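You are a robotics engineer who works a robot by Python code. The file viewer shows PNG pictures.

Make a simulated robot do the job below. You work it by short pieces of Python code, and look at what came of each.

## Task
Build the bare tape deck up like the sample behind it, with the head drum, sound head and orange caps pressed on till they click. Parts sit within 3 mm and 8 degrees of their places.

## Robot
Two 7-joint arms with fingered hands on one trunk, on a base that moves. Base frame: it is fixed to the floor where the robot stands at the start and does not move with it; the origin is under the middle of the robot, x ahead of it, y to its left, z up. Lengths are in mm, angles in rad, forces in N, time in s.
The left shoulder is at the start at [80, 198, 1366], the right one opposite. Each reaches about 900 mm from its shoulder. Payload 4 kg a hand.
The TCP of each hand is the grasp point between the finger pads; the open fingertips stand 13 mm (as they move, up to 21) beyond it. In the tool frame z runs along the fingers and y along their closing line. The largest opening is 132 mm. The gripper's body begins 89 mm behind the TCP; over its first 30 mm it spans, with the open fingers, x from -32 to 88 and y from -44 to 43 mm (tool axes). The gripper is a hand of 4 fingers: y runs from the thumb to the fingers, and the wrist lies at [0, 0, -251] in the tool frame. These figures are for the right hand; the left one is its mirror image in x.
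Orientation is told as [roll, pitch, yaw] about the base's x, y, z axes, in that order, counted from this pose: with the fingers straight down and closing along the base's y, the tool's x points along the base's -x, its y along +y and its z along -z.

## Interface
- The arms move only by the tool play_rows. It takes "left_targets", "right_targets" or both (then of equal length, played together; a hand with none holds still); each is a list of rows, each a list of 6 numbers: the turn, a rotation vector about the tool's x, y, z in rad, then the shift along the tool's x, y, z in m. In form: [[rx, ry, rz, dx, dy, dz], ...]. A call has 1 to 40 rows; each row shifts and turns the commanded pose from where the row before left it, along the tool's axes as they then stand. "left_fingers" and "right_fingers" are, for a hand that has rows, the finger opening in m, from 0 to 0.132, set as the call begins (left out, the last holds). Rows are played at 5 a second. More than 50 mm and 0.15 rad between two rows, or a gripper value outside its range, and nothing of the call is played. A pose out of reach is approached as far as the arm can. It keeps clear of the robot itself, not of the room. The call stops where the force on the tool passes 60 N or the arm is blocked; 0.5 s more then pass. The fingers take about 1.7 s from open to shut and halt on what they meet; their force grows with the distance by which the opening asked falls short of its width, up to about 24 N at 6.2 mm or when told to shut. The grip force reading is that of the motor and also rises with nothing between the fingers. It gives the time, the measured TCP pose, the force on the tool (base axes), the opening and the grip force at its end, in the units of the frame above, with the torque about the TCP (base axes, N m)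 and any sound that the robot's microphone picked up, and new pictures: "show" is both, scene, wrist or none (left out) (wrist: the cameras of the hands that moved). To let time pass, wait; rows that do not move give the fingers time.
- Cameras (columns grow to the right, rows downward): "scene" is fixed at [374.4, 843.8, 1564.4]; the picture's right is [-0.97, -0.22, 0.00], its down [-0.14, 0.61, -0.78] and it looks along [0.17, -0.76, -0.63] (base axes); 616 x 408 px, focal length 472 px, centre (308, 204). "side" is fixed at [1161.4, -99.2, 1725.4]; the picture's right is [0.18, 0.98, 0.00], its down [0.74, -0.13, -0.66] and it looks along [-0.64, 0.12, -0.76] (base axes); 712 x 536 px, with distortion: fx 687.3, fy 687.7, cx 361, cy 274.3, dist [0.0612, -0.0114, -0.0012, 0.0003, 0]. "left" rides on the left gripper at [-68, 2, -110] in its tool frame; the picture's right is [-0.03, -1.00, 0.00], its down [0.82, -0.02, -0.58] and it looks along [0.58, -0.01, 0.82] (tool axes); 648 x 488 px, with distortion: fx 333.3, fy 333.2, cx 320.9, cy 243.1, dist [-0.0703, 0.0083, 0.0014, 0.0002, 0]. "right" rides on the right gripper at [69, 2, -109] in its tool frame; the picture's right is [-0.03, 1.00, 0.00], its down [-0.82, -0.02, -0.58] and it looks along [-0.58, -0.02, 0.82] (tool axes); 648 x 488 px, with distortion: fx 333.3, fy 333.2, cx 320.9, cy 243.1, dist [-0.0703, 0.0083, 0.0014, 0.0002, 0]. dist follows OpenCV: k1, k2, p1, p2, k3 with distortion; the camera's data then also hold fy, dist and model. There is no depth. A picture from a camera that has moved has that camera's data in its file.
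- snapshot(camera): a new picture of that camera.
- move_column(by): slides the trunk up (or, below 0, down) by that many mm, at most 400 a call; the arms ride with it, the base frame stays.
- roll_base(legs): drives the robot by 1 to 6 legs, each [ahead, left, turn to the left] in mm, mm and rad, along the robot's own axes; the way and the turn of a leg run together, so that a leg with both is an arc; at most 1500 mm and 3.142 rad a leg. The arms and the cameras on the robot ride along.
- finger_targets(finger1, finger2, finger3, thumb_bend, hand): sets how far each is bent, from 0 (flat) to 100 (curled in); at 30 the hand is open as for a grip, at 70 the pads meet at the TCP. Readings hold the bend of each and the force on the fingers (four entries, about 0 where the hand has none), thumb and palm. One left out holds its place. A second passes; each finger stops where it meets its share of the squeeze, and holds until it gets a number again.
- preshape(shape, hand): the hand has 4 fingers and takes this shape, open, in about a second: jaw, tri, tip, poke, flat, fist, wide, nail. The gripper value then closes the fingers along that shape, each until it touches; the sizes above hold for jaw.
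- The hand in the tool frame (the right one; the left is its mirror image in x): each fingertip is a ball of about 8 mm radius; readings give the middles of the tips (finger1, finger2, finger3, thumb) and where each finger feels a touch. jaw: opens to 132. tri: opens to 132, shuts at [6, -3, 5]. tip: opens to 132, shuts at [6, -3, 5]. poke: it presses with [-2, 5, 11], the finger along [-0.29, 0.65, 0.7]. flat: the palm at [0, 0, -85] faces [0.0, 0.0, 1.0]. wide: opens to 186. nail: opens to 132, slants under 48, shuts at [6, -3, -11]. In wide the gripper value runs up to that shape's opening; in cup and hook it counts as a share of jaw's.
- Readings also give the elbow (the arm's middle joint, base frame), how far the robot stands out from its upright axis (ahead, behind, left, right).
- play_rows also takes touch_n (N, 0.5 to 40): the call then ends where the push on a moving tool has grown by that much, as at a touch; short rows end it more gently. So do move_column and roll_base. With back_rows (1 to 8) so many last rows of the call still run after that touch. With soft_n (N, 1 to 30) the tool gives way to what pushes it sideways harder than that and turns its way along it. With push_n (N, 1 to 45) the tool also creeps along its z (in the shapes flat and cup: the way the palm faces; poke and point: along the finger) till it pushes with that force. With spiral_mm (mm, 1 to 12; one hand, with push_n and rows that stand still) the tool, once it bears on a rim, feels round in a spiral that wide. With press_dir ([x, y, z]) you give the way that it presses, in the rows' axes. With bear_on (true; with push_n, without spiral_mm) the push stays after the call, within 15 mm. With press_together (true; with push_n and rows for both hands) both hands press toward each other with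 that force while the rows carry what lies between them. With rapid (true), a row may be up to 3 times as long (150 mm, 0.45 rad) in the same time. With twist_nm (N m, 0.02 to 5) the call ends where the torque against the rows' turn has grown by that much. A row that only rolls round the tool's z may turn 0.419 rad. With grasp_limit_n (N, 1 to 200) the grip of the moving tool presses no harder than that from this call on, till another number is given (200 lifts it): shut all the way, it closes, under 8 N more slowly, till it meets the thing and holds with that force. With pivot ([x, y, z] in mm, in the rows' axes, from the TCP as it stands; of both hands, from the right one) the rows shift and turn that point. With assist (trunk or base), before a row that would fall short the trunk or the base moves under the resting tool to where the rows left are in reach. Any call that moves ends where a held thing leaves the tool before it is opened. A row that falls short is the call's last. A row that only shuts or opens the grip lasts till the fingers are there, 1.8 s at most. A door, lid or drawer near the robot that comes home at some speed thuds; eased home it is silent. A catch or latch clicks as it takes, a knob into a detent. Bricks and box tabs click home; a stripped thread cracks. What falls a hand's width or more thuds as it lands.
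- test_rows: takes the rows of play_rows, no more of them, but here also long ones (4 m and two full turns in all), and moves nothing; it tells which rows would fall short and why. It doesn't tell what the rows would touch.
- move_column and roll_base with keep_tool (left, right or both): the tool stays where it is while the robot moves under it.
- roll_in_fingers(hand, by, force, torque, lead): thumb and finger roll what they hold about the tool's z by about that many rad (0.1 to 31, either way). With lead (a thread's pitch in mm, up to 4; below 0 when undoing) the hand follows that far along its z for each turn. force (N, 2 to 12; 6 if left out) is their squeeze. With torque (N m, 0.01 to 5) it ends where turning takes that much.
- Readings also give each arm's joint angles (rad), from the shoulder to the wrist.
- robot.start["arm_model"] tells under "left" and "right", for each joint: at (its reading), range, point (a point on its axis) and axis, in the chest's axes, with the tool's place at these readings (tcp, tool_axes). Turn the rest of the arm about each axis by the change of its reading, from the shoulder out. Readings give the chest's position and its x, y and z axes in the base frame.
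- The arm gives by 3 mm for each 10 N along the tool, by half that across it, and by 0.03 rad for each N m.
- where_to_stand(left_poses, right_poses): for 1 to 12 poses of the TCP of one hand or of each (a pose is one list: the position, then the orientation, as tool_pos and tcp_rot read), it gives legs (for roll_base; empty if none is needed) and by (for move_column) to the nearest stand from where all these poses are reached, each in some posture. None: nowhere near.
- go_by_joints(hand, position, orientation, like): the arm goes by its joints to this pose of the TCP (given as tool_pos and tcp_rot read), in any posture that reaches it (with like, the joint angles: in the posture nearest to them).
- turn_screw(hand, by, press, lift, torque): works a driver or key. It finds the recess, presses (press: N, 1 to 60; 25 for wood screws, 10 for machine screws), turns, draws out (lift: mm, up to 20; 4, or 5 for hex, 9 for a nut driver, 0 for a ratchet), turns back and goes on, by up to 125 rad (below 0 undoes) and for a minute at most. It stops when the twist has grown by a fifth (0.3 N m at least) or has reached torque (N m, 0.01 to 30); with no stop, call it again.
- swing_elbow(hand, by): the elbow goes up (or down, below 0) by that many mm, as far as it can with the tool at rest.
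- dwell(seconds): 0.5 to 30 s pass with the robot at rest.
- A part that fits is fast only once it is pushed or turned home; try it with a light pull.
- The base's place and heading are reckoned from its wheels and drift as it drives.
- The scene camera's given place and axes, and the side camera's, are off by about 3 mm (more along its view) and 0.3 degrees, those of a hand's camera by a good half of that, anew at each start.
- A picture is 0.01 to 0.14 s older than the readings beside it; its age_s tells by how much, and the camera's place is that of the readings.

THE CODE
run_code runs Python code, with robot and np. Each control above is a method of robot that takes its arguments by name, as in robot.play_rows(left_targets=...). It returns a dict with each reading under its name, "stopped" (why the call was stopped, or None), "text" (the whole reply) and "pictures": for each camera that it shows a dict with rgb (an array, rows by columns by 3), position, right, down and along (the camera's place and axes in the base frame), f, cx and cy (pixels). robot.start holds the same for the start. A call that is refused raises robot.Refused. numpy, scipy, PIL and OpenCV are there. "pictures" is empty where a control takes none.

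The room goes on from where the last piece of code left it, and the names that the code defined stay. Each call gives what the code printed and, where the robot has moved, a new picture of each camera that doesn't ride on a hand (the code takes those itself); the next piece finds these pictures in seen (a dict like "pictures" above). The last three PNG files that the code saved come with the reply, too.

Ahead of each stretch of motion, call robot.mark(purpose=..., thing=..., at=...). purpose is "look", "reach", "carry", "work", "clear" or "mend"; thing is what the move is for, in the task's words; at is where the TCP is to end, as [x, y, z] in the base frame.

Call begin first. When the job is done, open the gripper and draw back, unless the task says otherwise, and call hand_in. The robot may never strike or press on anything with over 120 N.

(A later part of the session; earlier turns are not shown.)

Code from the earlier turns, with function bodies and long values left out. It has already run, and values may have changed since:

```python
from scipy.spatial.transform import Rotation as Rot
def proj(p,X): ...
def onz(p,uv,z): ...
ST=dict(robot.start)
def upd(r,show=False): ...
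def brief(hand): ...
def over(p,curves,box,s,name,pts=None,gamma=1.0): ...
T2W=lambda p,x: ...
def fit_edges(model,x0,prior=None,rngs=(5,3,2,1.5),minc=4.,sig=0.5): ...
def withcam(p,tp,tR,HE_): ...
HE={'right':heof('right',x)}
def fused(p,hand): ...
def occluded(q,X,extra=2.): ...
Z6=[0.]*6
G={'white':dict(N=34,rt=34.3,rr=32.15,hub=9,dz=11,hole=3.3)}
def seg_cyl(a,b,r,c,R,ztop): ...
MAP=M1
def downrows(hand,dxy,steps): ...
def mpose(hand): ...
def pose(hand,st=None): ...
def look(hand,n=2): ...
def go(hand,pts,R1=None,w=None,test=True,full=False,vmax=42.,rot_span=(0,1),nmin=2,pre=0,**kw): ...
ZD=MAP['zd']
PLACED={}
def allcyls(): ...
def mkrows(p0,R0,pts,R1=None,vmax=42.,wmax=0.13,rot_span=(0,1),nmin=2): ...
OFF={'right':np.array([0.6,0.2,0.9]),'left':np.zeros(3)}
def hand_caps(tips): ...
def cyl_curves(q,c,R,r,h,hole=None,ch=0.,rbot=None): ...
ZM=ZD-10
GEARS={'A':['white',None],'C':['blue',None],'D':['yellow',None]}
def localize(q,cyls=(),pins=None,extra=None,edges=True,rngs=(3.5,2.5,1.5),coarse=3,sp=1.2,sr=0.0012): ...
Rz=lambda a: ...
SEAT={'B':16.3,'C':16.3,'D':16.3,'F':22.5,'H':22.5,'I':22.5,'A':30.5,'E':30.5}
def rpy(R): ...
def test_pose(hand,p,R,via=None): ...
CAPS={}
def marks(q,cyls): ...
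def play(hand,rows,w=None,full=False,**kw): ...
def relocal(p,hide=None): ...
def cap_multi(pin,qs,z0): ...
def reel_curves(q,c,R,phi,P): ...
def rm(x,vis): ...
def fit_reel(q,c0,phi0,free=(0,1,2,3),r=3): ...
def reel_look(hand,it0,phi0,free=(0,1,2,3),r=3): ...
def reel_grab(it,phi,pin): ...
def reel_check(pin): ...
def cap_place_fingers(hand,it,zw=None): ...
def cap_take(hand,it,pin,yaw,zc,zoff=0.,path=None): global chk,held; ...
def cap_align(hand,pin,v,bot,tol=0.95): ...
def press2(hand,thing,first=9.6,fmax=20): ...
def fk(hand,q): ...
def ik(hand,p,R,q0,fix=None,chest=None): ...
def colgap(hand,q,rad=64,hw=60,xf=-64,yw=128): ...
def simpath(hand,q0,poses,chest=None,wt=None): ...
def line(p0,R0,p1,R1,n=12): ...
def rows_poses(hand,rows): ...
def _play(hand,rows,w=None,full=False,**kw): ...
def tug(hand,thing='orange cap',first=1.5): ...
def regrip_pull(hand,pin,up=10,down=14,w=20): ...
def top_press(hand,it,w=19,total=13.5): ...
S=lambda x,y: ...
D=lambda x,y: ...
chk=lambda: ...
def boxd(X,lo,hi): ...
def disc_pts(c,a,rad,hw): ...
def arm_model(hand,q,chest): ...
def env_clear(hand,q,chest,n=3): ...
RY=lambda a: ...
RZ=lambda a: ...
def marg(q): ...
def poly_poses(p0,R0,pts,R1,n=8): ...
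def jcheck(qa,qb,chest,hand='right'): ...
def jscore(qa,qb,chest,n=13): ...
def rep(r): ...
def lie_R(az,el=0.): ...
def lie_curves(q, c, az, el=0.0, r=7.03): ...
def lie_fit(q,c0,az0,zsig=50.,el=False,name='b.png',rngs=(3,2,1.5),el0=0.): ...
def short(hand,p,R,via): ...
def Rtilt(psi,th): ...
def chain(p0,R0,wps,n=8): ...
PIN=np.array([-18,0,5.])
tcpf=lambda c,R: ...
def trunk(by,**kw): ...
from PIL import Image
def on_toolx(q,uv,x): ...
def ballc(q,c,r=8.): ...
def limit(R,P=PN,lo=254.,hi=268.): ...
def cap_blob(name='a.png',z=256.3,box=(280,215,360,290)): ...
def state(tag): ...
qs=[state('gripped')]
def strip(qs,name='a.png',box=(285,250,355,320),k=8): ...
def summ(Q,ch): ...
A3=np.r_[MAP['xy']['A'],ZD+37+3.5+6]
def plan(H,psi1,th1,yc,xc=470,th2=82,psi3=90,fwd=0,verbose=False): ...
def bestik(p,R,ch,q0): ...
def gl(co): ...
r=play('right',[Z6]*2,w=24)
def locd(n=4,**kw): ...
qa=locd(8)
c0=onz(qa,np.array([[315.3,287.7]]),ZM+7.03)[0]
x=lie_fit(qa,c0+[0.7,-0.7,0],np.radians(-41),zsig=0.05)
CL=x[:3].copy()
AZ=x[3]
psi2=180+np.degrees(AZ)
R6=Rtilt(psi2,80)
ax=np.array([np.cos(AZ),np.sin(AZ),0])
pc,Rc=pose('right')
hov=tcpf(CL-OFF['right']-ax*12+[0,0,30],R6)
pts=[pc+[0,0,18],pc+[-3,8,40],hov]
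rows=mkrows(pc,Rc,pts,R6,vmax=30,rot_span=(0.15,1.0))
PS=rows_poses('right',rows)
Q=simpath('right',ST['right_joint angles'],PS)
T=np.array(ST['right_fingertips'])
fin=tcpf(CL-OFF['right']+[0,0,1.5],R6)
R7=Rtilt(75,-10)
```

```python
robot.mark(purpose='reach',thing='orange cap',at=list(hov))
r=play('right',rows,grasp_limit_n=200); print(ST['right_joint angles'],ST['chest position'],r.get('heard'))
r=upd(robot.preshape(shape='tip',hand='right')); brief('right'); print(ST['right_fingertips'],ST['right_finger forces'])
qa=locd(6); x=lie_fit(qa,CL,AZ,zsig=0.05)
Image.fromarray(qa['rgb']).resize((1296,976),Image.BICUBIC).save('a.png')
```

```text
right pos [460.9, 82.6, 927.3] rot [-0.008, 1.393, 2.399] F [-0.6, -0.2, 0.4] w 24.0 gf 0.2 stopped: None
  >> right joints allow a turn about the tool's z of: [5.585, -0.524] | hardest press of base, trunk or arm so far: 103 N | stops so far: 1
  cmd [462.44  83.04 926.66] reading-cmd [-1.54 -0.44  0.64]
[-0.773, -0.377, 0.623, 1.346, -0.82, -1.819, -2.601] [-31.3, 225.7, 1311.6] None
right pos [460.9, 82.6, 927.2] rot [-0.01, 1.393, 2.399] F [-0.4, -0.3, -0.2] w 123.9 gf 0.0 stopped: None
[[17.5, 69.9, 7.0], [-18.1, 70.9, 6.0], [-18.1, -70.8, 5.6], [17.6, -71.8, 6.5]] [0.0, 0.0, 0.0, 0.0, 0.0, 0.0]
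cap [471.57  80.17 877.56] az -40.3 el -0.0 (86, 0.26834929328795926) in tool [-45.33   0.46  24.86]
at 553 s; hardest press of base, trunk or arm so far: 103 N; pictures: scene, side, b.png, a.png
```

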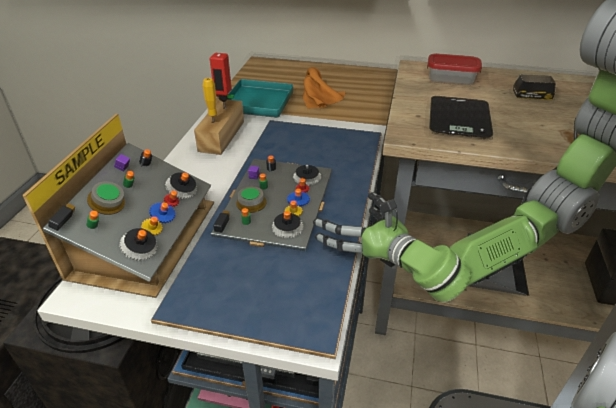

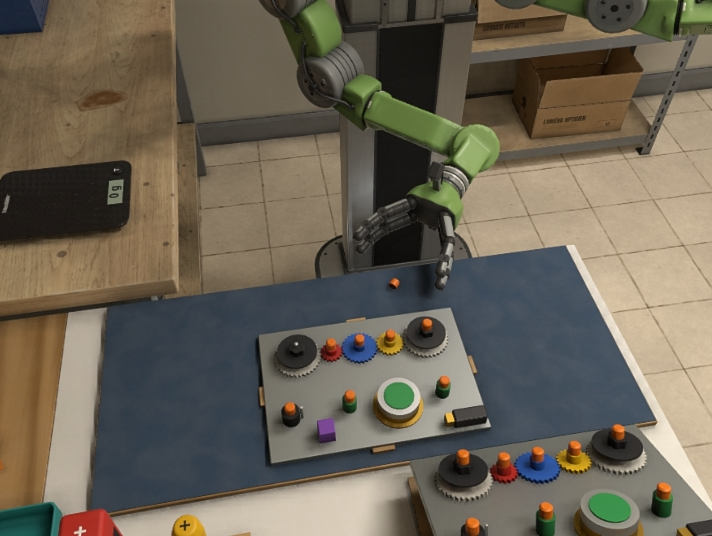

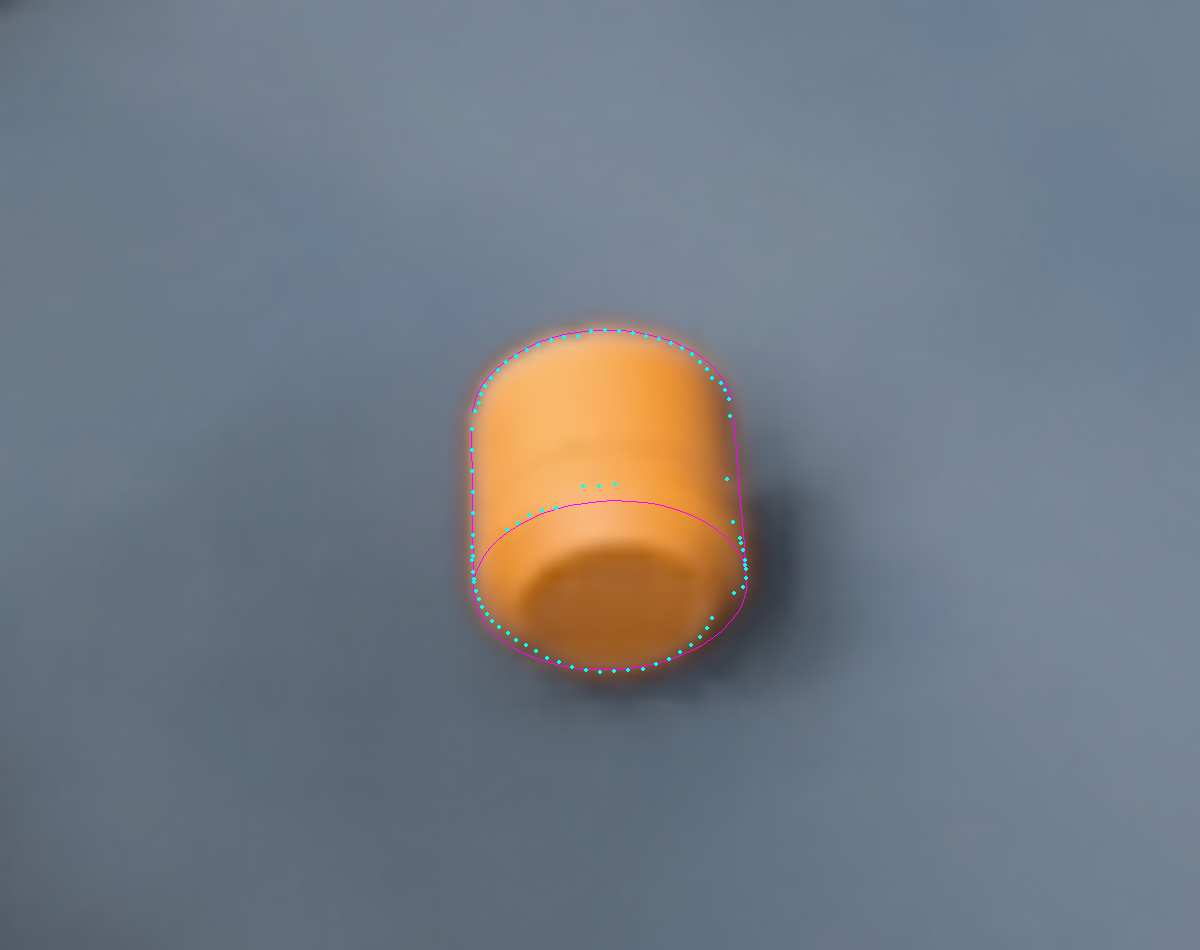

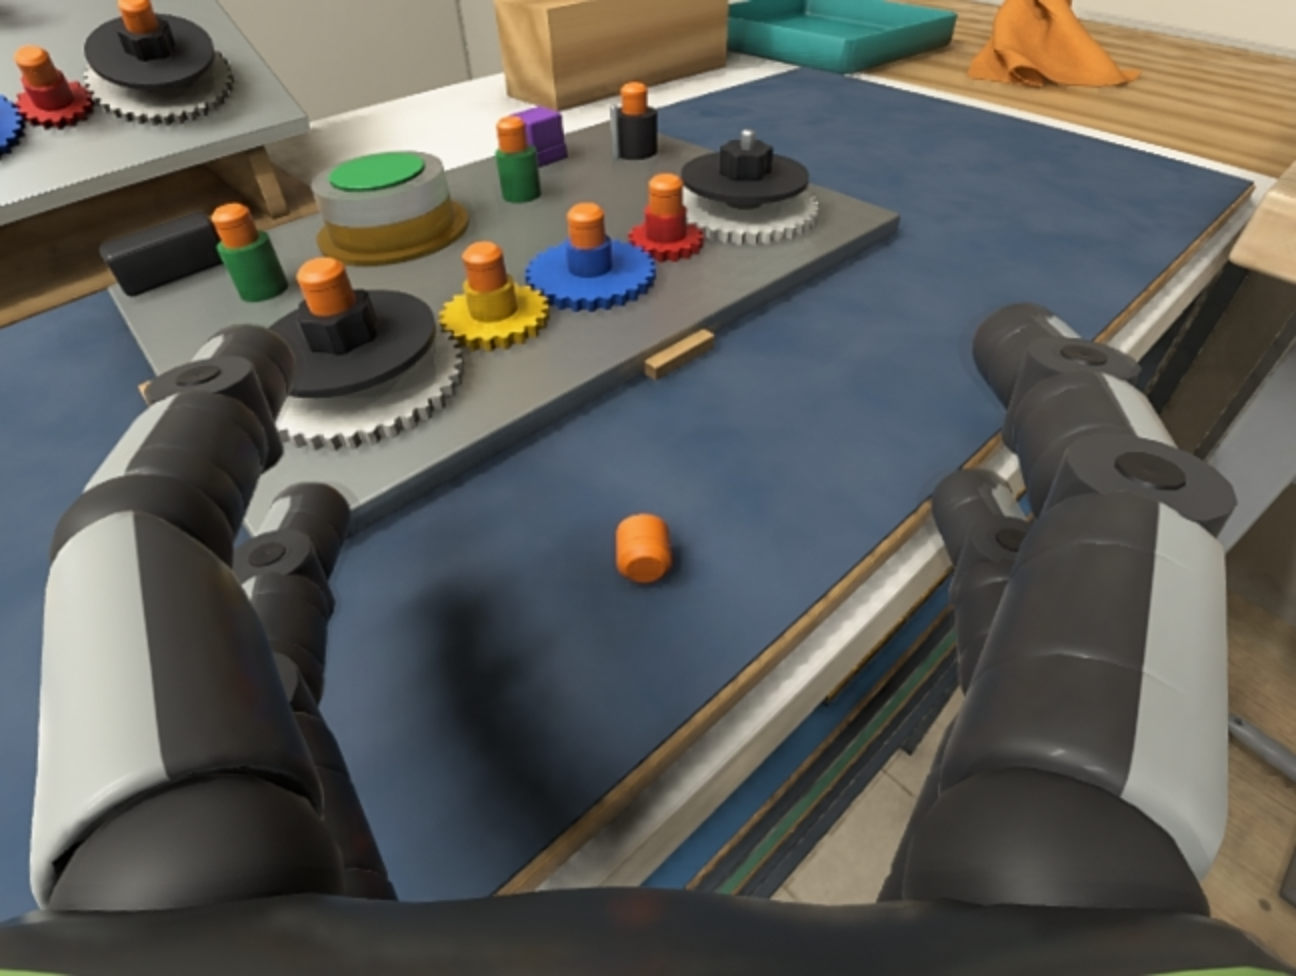

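```python
cy=allcyls()
def locfull(n=6,extra_cyl=[],name='a.png',**kw):
    qa=locd(n); cy=allcyls()+extra_cyl
    ql=localize(qa,cy,extra=lambda q:marks(q,cy),**{'coarse':3,'sp':1.5,'sr':0.003,**kw}); print('tool',ql['tp'],'- reading',ql['tp']-mpose('right')[0],'rpy deg',np.degrees(rpy(ql['tR'])) )
    if name: over(ql,ql['cs'],(0,0,648,400),2,name,pts=ql['pts'])
    return ql
ql=locfull(); x=lie_fit(ql,CL,AZ,zsig=0.05); CL=x[:3].copy(); AZ=0.5*(x[3]+np.radians(-41.6))
print('ball centre over mat',T2W(ql,PIN)[2]-ZM,'hand az',np.degrees(np.arctan2(ql['tR'][1,2],ql['tR'][0,2])),'closing line slope deg',np.degrees(ql['tR'][2,1]))
```

```text
loc [ 0.11 -1.04 -0.54] [ 0.79 -0.5   1.4 ] (999, 0.2453403425392245) {'A': [-0.13, -0.03, -0.31], 'B': [0.04, 0.0, -0.4], 'Bc': [0.02, 0.06, 0.0], 'C': [0.24, -0.03, 0.43], 'Cc': [0.06, 0.07, 0.0], 'D': [0.3, -0.18, -0.15], 'Dc': [0.04, -0.01, 0.0], 'E': [0.02, -0.02, -0.03], 'Ec': [-0.02, 0.1, 0.0], 'Fc': [-0.04, -0.0, -0.0], 'Fr': [0.07, -0.11, -0.03], 'Gd': [-0.22, 0.08, 0.0], 'Hc': [0.08, 0.07, 0.0], 'Hr': [0.03, -0.11, -0.01], 'Ic': [-0.01, 0.04, 0.0], 'Ir': [0.08, 0.03, 0.09]}
tool [459.68  90.39 926.03] - reading [-1.22  7.79 -1.17] rpy deg [ -1.06  79.8  137.04]
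cap [471.36  79.44 877.55] az -40.5 el -0.0 (87, 0.29339709101507255) in tool [-44.87   0.51  24.34]
ball centre over mat 36.89067148613208 hand az -41.87843467150821 closing line slope deg -0.18794182852918256
at 553 s; hardest press of base, trunk or arm so far: 103 N; pictures: a.png, b.png
```

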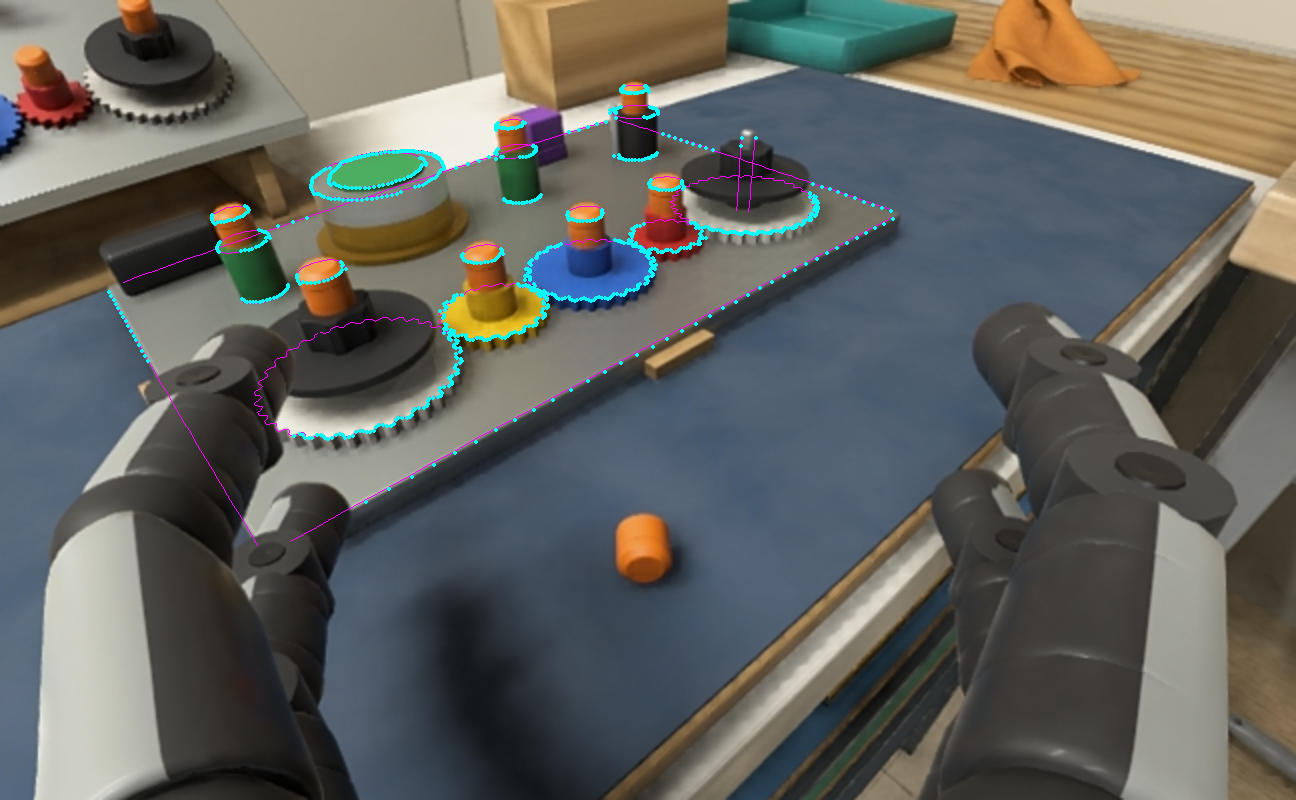

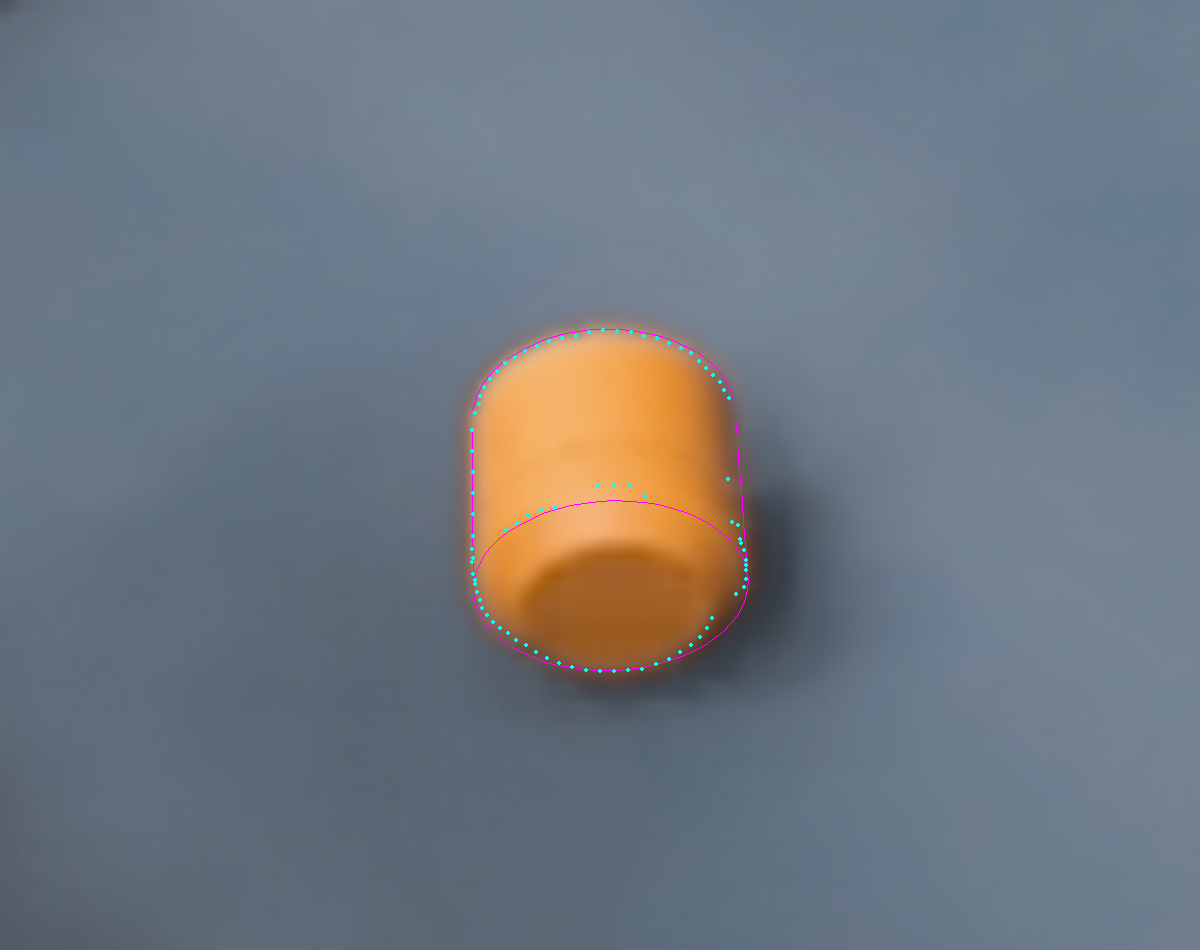

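```python
OFF['right']=ql['tp']-mpose('right')[0]
ax=np.array([np.cos(AZ),np.sin(AZ),0]); want_w=CL-ax*1.75+[0,0,1.9]
d=want_w-T2W(ql,PIN); print(d)
pc,Rc=pose('right'); R6=RZ(np.radians(0.7))@Rc
tgt=pc+Rc@PIN+d-R6@PIN
robot.mark(purpose='reach',thing='orange cap',at=list(tgt))
r=go('right',[pc+(tgt-pc)*[0.8,0.8,0.45],tgt],R6,w=23,vmax=5.5,touch_n=4,rot_span=(0,0.6))
print(ST['right_fingertips'],ST['right_finger forces'],r.get('right_touch'))
ql=locfull(); x=lie_fit(ql,CL,AZ,zsig=0.05); T=np.array(ST['right_fingertips']); B=T2W(ql,T[1:3])
print('balls over mat',B[:,2]-ZM,'along',(B-x[:3])@ax,'across',(B-x[:3])@np.cross([0,0,1],ax),'nominal',T2W(ql,PIN)[2]-ZM,(T2W(ql,PIN)-x[:3])@ax)
```

```text
[  9.03  -8.69 -27.97]
right pos [468.8, 74.4, 898.9] rot [0.014, 1.393, 2.438] F [-0.3, -0.2, 0.1] w 23.3 gf 0.0 stopped: None
  >> right joints allow a turn about the tool's z of: [5.585, -0.524] | hardest press of base, trunk or arm so far: 103 N | stops so far: 1
  cmd [471.46  74.33 898.69] reading-cmd [-2.66  0.07  0.21]
[[17.8, 16.7, 4.9], [-17.8, 16.7, 5.1], [-18.0, -17.1, 5.4], [17.9, -21.0, 4.4]] [0.0, 0.1, 0.0, 0.0, 0.0, 0.0] None
loc [ 1.25 -1.86  0.35] [ 0.57 -1.86  3.13] (1024, 0.25353103646659875) {'A': [-0.13, -0.02, 0.19], 'B': [0.04, 0.0, -0.04], 'Bc': [0.01, 0.06, -0.0], 'C': [0.14, -0.08, -0.01], 'Cc': [0.03, 0.04, 0.0], 'D': [0.23, -0.26, -0.11], 'Dc': [0.01, 0.02, -0.0], 'E': [-0.05, 0.06, -0.03], 'Ec': [-0.06, 0.11, -0.0], 'Fc': [-0.02, -0.01, -0.0], 'Fr': [0.08, -0.09, -0.07], 'Gd': [-0.32, 0.07, -0.01], 'Hc': [0.05, 0.03, 0.0], 'Hr': [0.02, -0.11, -0.01], 'Ic': [0.01, 0.02, 0.0], 'Ir': [0.09, 0.03, 0.07]}
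tool [469.31  80.94 898.45] - reading [ 0.51  6.54 -0.45] rpy deg [ -0.1   79.9  138.96]
cap [471.25  79.34 877.54] az -40.6 el -0.2 (94, 0.5589975878270506) in tool [-20.14  -0.06   6.14]
balls over mat [9.49 9.25] along [-0.59 -0.38] across [-16.76  17.04] nominal 9.316656418090133 -0.7484558036860749
at 555 s; hardest press of base, trunk or arm so far: 103 N; pictures: scene, side, a.png, b.png
```

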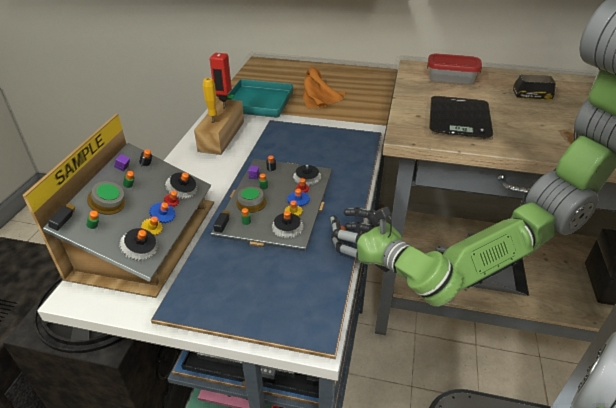

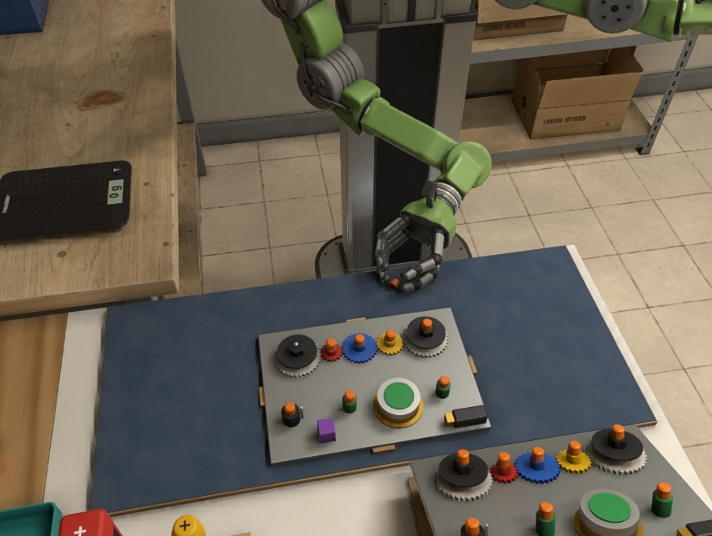

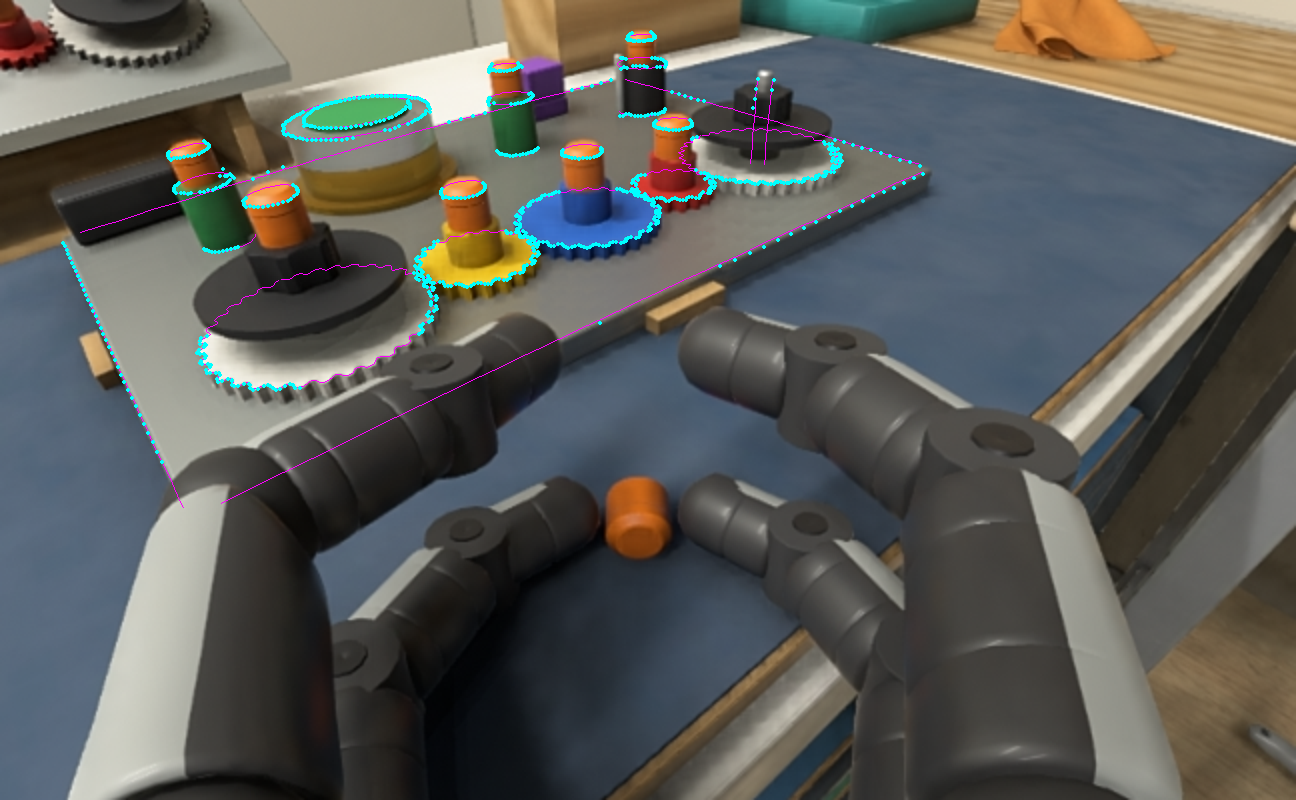

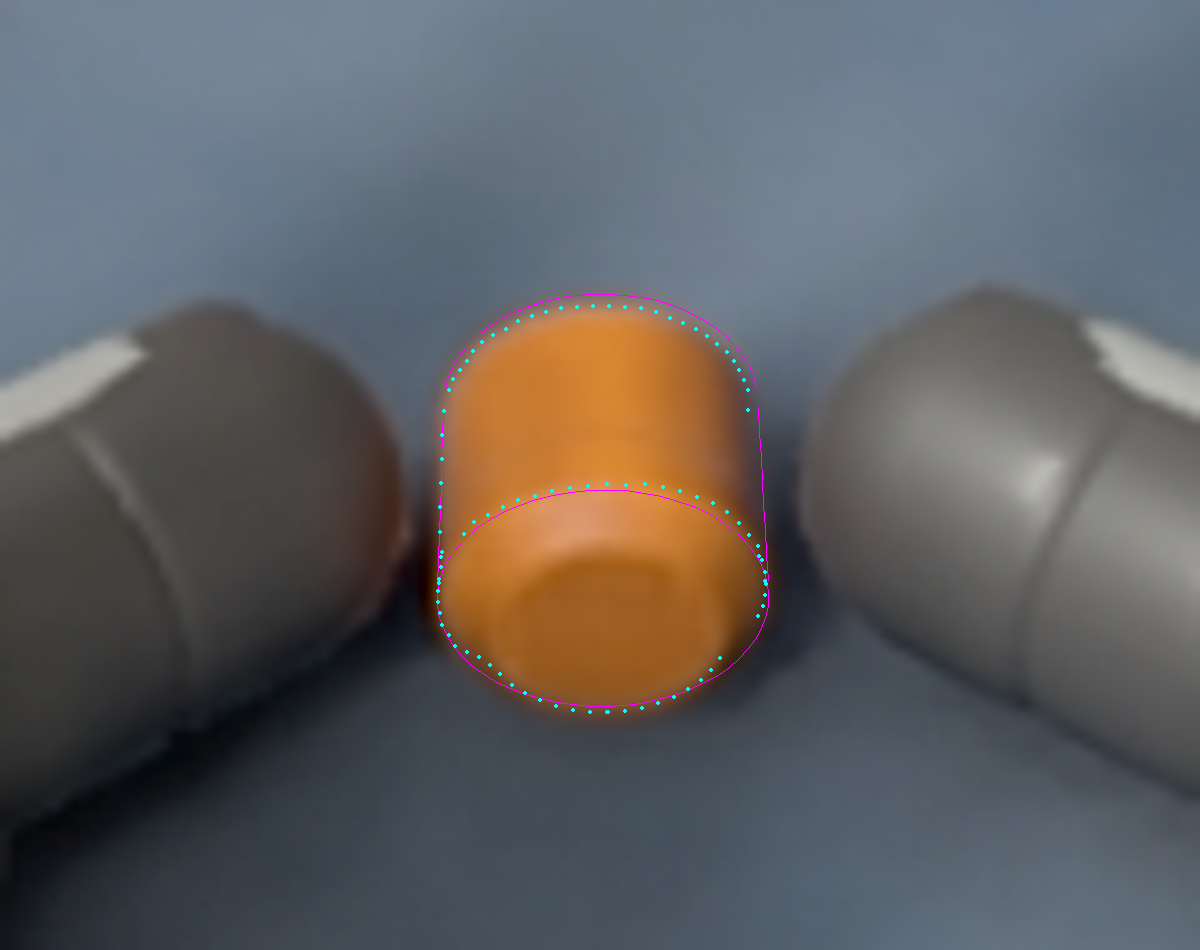

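```python
OFF['right']=ql['tp']-mpose('right')[0]
pc,Rc=pose('right'); d=-ax*0.8+[0,0,-1.3]
robot.mark(purpose='reach',thing='orange cap',at=list(pc+d))
r=play('right',[[0,0,0,*(Rc.T@d/1000)]]+[Z6]*2); print(r.get('right_mean force'),ST['right_finger forces'],r.get('right_touch'))
ql=locfull(name=None); x=lie_fit(ql,CL,AZ,zsig=0.05); print('nominal',T2W(ql,PIN)[2]-ZM,(T2W(ql,PIN)-x[:3])@ax); qpre=ql; xpre=x
if r.get('right_mean force')[2]<3 and T2W(ql,PIN)[2]-ZM<8.8:
    r=play('right',[Z6]*5,w=0,grasp_limit_n=3.5); print(ST['right_fingertips'],ST['right_finger forces'],r.get('right_touch'),r.get('right_mean force'))
    ql=locfull(name=None); x=lie_fit(ql,CL,AZ,zsig=0.05,name='a.png',el=True)
```

```text
right pos [468.5, 74.0, 897.4] rot [0.012, 1.394, 2.437] F [1.2, 0.7, 0.8] w 22.1 gf 0.1 stopped: None
  >> right joints allow a turn about the tool's z of: [5.585, -0.524] | hardest press of base, trunk or arm so far: 103 N | stops so far: 1
  cmd [470.85  74.85 897.39] reading-cmd [-2.35 -0.85  0.01]
[0.53, -0.19, 1.41] [0.0, 0.4, 0.6, 0.1, 0.0, 0.0] [None, [-25.3, 19.7, 6.8], [-25.6, -18.7, 7.2], None]
loc [-1.09  0.07  0.4 ] [ 0.63 -1.93  2.39] (1005, 0.2731064004276577) {'A': [-0.13, -0.03, -0.11], 'B': [0.02, 0.0, 0.2], 'Bc': [0.02, 0.07, -0.0], 'C': [0.15, -0.07, -0.02], 'Cc': [0.03, 0.07, 0.0], 'D': [0.21, -0.25, 0.03], 'Dc': [-0.02, -0.06, -0.0], 'E': [-0.05, 0.04, 0.01], 'Ec': [-0.06, 0.14, 0.0], 'Fc': [-0.03, -0.05, -0.0], 'Fr': [0.06, -0.1, -0.07], 'Gd': [-0.28, 0.04, -0.17], 'Hc': [0.07, 0.04, 0.0], 'Hr': [0.03, -0.12, -0.02], 'Ic': [0.02, 0.04, 0.0], 'Ir': [0.07, 0.04, 0.07]}
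tool [468.23  81.42 897.19] - reading [-0.27  7.42 -0.21] rpy deg [ -0.07  79.92 139.  ]
cap [471.11  79.41 877.54] az -40.5 el -0.1 (87, 0.6091720075609984) in tool [-18.74  -0.36   6.87]
nominal 8.058458927639549 -1.715595840486304
right pos [468.5, 73.9, 897.4] rot [0.012, 1.394, 2.437] F [1.9, -0.4, 2.8] w 0.4 gf 3.7 stopped: None
  >> right joints allow a turn about the tool's z of: [5.585, -0.524] | hardest press of base, trunk or arm so far: 103 N | stops so far: 1
  cmd [470.85  74.85 897.39] reading-cmd [-2.35 -0.95  0.01]
[[17.6, 7.4, 5.2], [-18.3, 13.5, 5.6], [-18.3, -12.0, 6.7], [17.8, -5.2, 5.2]] [0.0, 4.0, 4.2, 0.0, 0.1, 0.0] [None, [-19.8, 8.7, 4.7], [-19.7, -6.3, 4.7], None] [0.25, 0.14, 0.97]
loc [-1.18 -0.06  0.35] [ 0.9  -1.77  2.45] (1053, 0.27459867833561863) {'A': [-0.11, -0.01, 0.1], 'B': [0.04, 0.01, 0.28], 'Bc': [0.01, 0.06, -0.0], 'C': [0.16, -0.08, -0.14], 'Cc': [0.01, 0.04, -0.0], 'D': [0.21, -0.24, 0.17], 'Dc': [0.01, -0.01, -0.0], 'E': [-0.09, 0.03, 0.1], 'Ec': [-0.06, 0.12, -0.0], 'Fc': [-0.03, -0.07, -0.0], 'Fr': [0.05, -0.11, -0.08], 'Gd': [-0.29, 0.06, 0.06], 'Hc': [0.04, 0.02, 0.0], 'Hr': [0.04, -0.12, -0.01], 'Ic': [0.03, 0.05, 0.0], 'Ir': [0.08, 0.04, 0.06]}
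tool [468.13  81.19 897.13] - reading [-0.37  7.29 -0.27] rpy deg [ -0.09  79.89 138.98]
cap [469.72  79.22 877.54] az -41.3 el -2.3 (71, 0.2733912117006185) in tool [-18.85   0.45   5.89]
at 558 s; hardest press of base, trunk or arm so far: 103 N; pictures: scene, side, b.png, a.png
```

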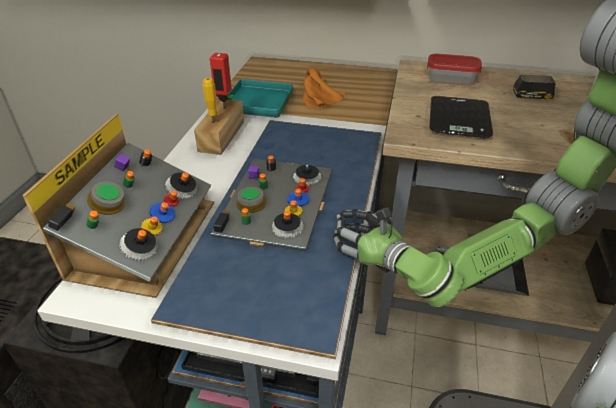

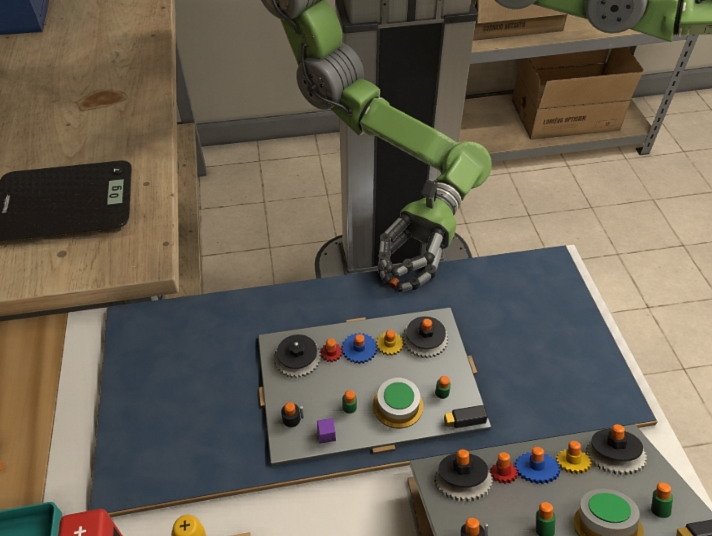

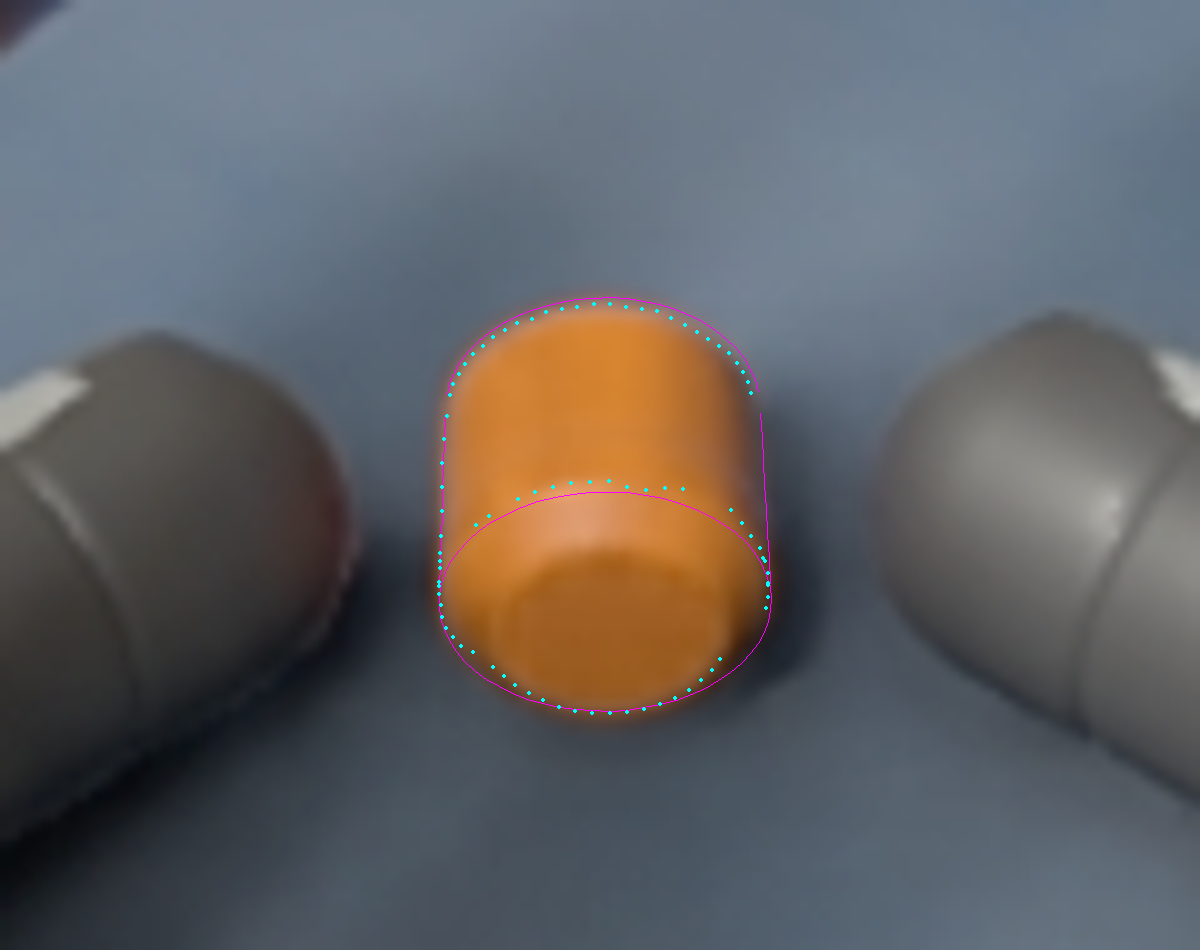

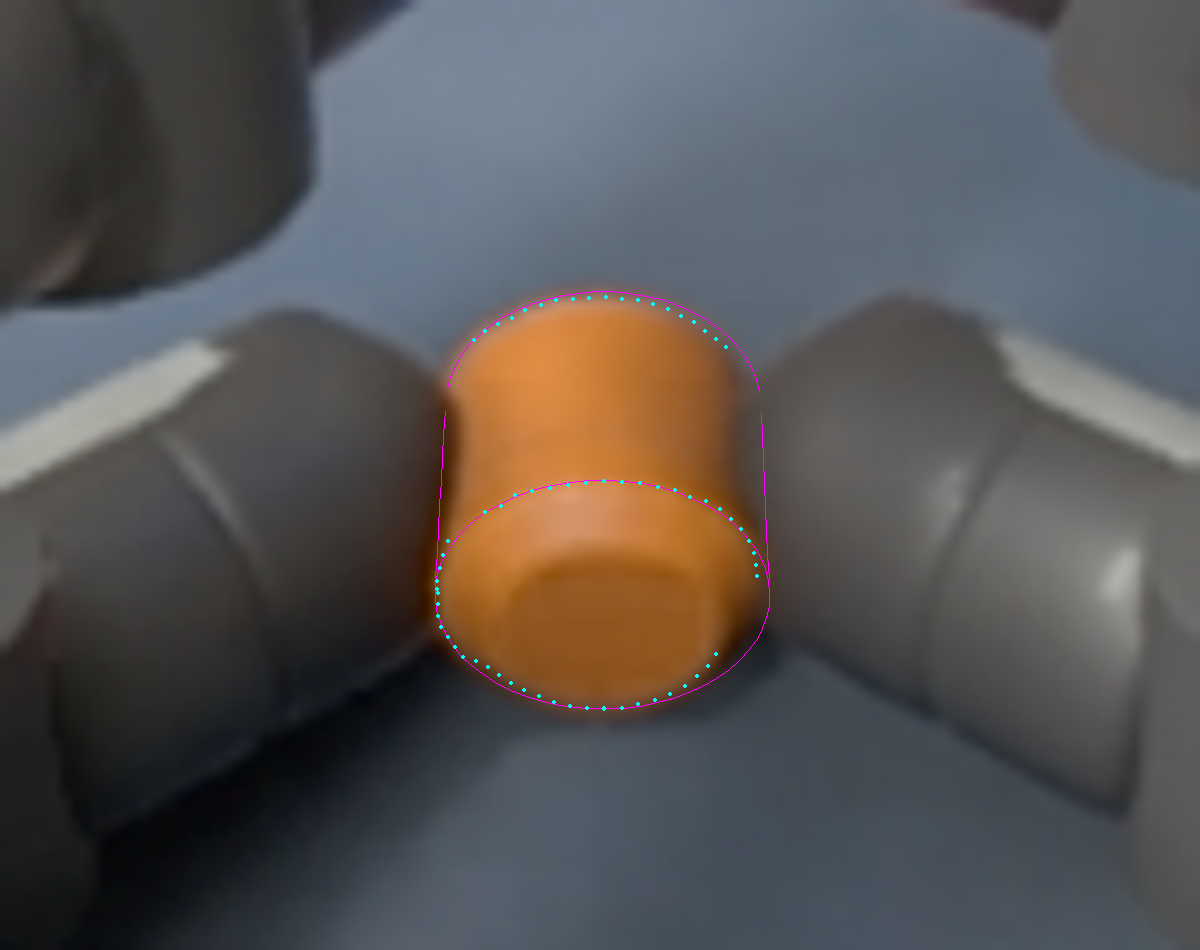

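```python
OFF['right']=ql['tp']-mpose('right')[0]
MID=np.array([-18.8,0.4,6.2]); el=np.radians(-1.0); az=np.radians(-41.0)
AT=ql['tR'].T@np.array([np.cos(az)*np.cos(el),np.sin(az)*np.cos(el),np.sin(el)]); print('axis in tool',AT,np.degrees(AT[:2]))
def upright(psi,at):
    R=Rtilt(psi,0); a=R@at; v=np.cross(a,[0,0,-1.]); return Rot.from_rotvec(v/np.linalg.norm(v)*np.arcsin(np.linalg.norm(v))).as_matrix()@R
R7=upright(92,AT); print(np.degrees(rpy(R7)),R7@AT)
def hand_clear(p,R,T,obst):
    caps=hand_caps(T); return min((round(min(seg_cyl(p+R@a,p+R@b,r+(2 if i%3==0 else 0),np.array(c[0])[:2],c[1],c[3]) for i,(a,b,r) in enumerate(caps)),1),j) for j,c in enumerate(obst))
obst=allcyls()+[(MAP['xy']['A'],3,ZD,ZD+37)]
pc,Rc=pose('right'); offr=mpose('right')[0]-pc
cap_t=np.r_[MAP['xy']['A'],ZD+37+6+5.75]; tgt=cap_t-R7@MID-OFF['right']-offr
pts=[pc+[0,0,20],pc+[8,-25,48],np.array([505,-70,953.]),tgt+[-35,0,20],tgt+[-4,0,9],tgt]
rows=mkrows(pc,Rc,pts,R7,vmax=17,wmax=0.1,rot_span=(0.05,0.8)); print(len(rows),tgt)
PS=rows_poses('right',rows); Q=simpath('right',ST['right_joint angles'],PS); print(summ(Q,np.array(ST['chest position'])))
T=np.array(ST['right_fingertips']); print([hand_clear(p+OFF['right']+offr,R,T,obst)[0] for p,R in PS])
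print([round((p+R@MID)[2]-ZD) for p,R in PS])
print(robot.test_rows(right_targets=[[float(x) for x in r] for r in rows])['text'][:600])
```

```text
axis in tool [0.16 0.   0.99] [9.07 0.07]
[-0.07 -9.11 92.01] [ 0. -0. -1.]
33 [ 592.15 -116.89  932.69]
marg 0.21 q4min 0.49 |q6|min 1.73 col 36 env (2, 'fing', 'table') end [ 0.32  0.62  0.65  0.49  0.99 -2.29 -2.63]
[np.float64(65.9), np.float64(65.9), np.float64(65.9), np.float64(66.2), np.float64(67.5), np.float64(69.2), np.float64(71.4), np.float64(72.0), np.float64(72.3), np.float64(74.3), np.float64(77.9), np.float64(76.5), np.float64(74.1), np.float64(72.8), np.float64(72.5), np.float64(72.1), np.float64(66.0), np.float64(60.4), np.float64(55.0), np.float64(48.8), np.float64(43.3), np.float64(38.3), np.float64(32.0), np.float64(26.0), np.float64(21.2), np.float64(17.5), np.float64(15.0), np.float64(12.4), np.float64(10.3), np.float64(8.1), np.float64(6.3), np.float64(5.1), np.float64(4.4), np.float64(4.1)]
[-3, 0, 5, 11, 19, 28, 37, 44, 47, 49, 51, 53, 54, 56, 58, 59, 61, 63, 64, 66, 67, 69, 69, 69, 68, 66, 63, 61, 58, 55, 52, 51, 50, 49]
every row is in reach
right fingertips at the last pose, as now bent (base frame): [[584.0, -135.0, 925.0], [578.0, -100.0, 930.0], [603.0, -99.0, 930.0], [597.0, -135.0, 925.0]]
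at 558 s; hardest press of base, trunk or arm so far: 103 N; pictures: scene, side
```

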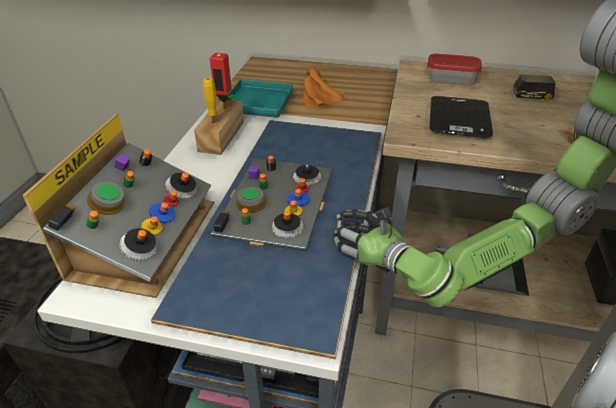

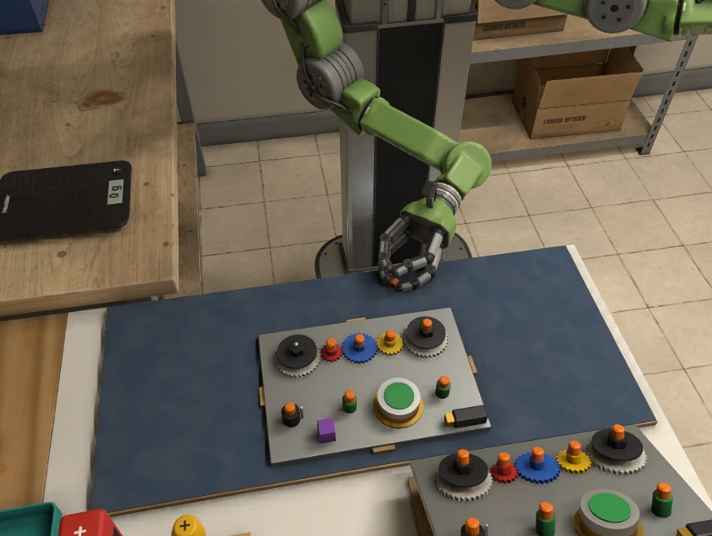

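```python
robot.mark(purpose='carry',thing='orange cap',at=list(tgt))
r=play('right',rows); print(r.get('heard'),ST['right_finger forces'],r.get('right_touch'),ST['right_joint angles'],ST['chest position'])
def held_fit(ql,sh0,name='b.png',zsig=0.3,tsig=0.1):
    g=G['cap']
    def cur(x): return cyl_curves(ql,T2W(ql,x[:3]),Rot.from_rotvec([x[3],x[4],0]).as_matrix(),g['r'],g['h'],None,0)
    x,pts,st=fit_edges(lambda x,vis:[(ql,proj(ql,X),~occluded(ql,X,0.3) if vis else None) for X in cur(x)],np.r_[sh0,0,0],prior=lambda x:np.repeat(np.r_[(x[0]-sh0[0])/zsig,x[3:]/tsig]/4,16),rngs=(3,2,1.5),minc=2)
    top=T2W(ql,x[:3]); bot=top+Rot.from_rotvec([x[3],x[4],0]).apply([0,0,-g['h']])
    print('shoulder in tool',x[:3],'tilt deg',x[3:]*57.3,st,'\n pin - bore(bottom)',MAP['xy']['A']-bot[:2],'(top)',MAP['xy']['A']-top[:2],'gap to pin top %.2f'%(bot[2]-ZD-37))
    u=proj(ql,top[None])[0].astype(int); over(ql,cur(x)+ql['cs'],(u[0]-60,u[1]-65,u[0]+60,u[1]+35),10,name,gamma=0.7,pts=np.vstack([a[1] for a in pts])); return x,top,bot
SH=MID-AT*5.75
def chkA():
    c=T2W(locd(1),SH); ql=locfull(extra_cyl=[(c,8,c[2]-11.5,c[2]+2)]); OFF['right']=ql['tp']-mpose('right')[0]; return (ql,)+held_fit(ql,SH)
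ql,xh,top,bot=chkA()
```

```text
right pos [590.8, -118.5, 932.6] rot [0.0, -0.161, 1.605] F [-0.3, 0.1, -0.6] w 0.4 gf 3.4 stopped: None
  >> right joints allow a turn about the tool's z of: [5.76, -0.524] | hardest press of base, trunk or arm so far: 103 N | stops so far: 1
  cmd [ 592.15 -116.89  932.69] reading-cmd [-1.35 -1.61 -0.09]
None [0.0, 3.7, 3.9, 0.1, 0.1, 0.0] [None, [-19.0, 7.0, 3.9], [-18.7, -5.9, 4.8], None] [0.319, 0.611, 0.672, 0.469, 0.977, -2.271, -2.648] [-29.3, 224.7, 1311.8]
loc [ 0.18 -1.44 -0.89] [ 0.18 -2.59  0.58] (603, 0.20631622375730646) {'A': [-0.14, -0.73, -0.48], 'Bc': [-0.04, 0.01, 0.01], 'C': [0.09, -0.18, -0.04], 'Cc': [0.0, 0.01, -0.01], 'D': [0.07, -0.06, 0.27], 'Dc': [-0.0, 0.02, 0.0], 'E': [-0.08, -0.02, -0.07], 'Ec': [0.01, 0.02, 0.01], 'Fr': [0.03, 0.02, -0.03], 'Ic': [0.08, -0.18, -0.0], 'Ir': [0.28, -0.11, -0.22]}
tool [ 590.51 -112.29  931.4 ] - reading [-0.29  6.21 -1.2 ] rpy deg [-0.12 -9.25 91.96]
shoulder in tool [-20.18   0.47   0.08] tilt deg [-0.17 -0.04] (78, 0.2298736954278499) 
 pin - bore(bottom) [-1.02  1.39] (top) [-1.01  1.35] gap to pin top 5.53
at 565 s; hardest press of base, trunk or arm so far: 103 N; pictures: scene, side, a.png, b.png
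```

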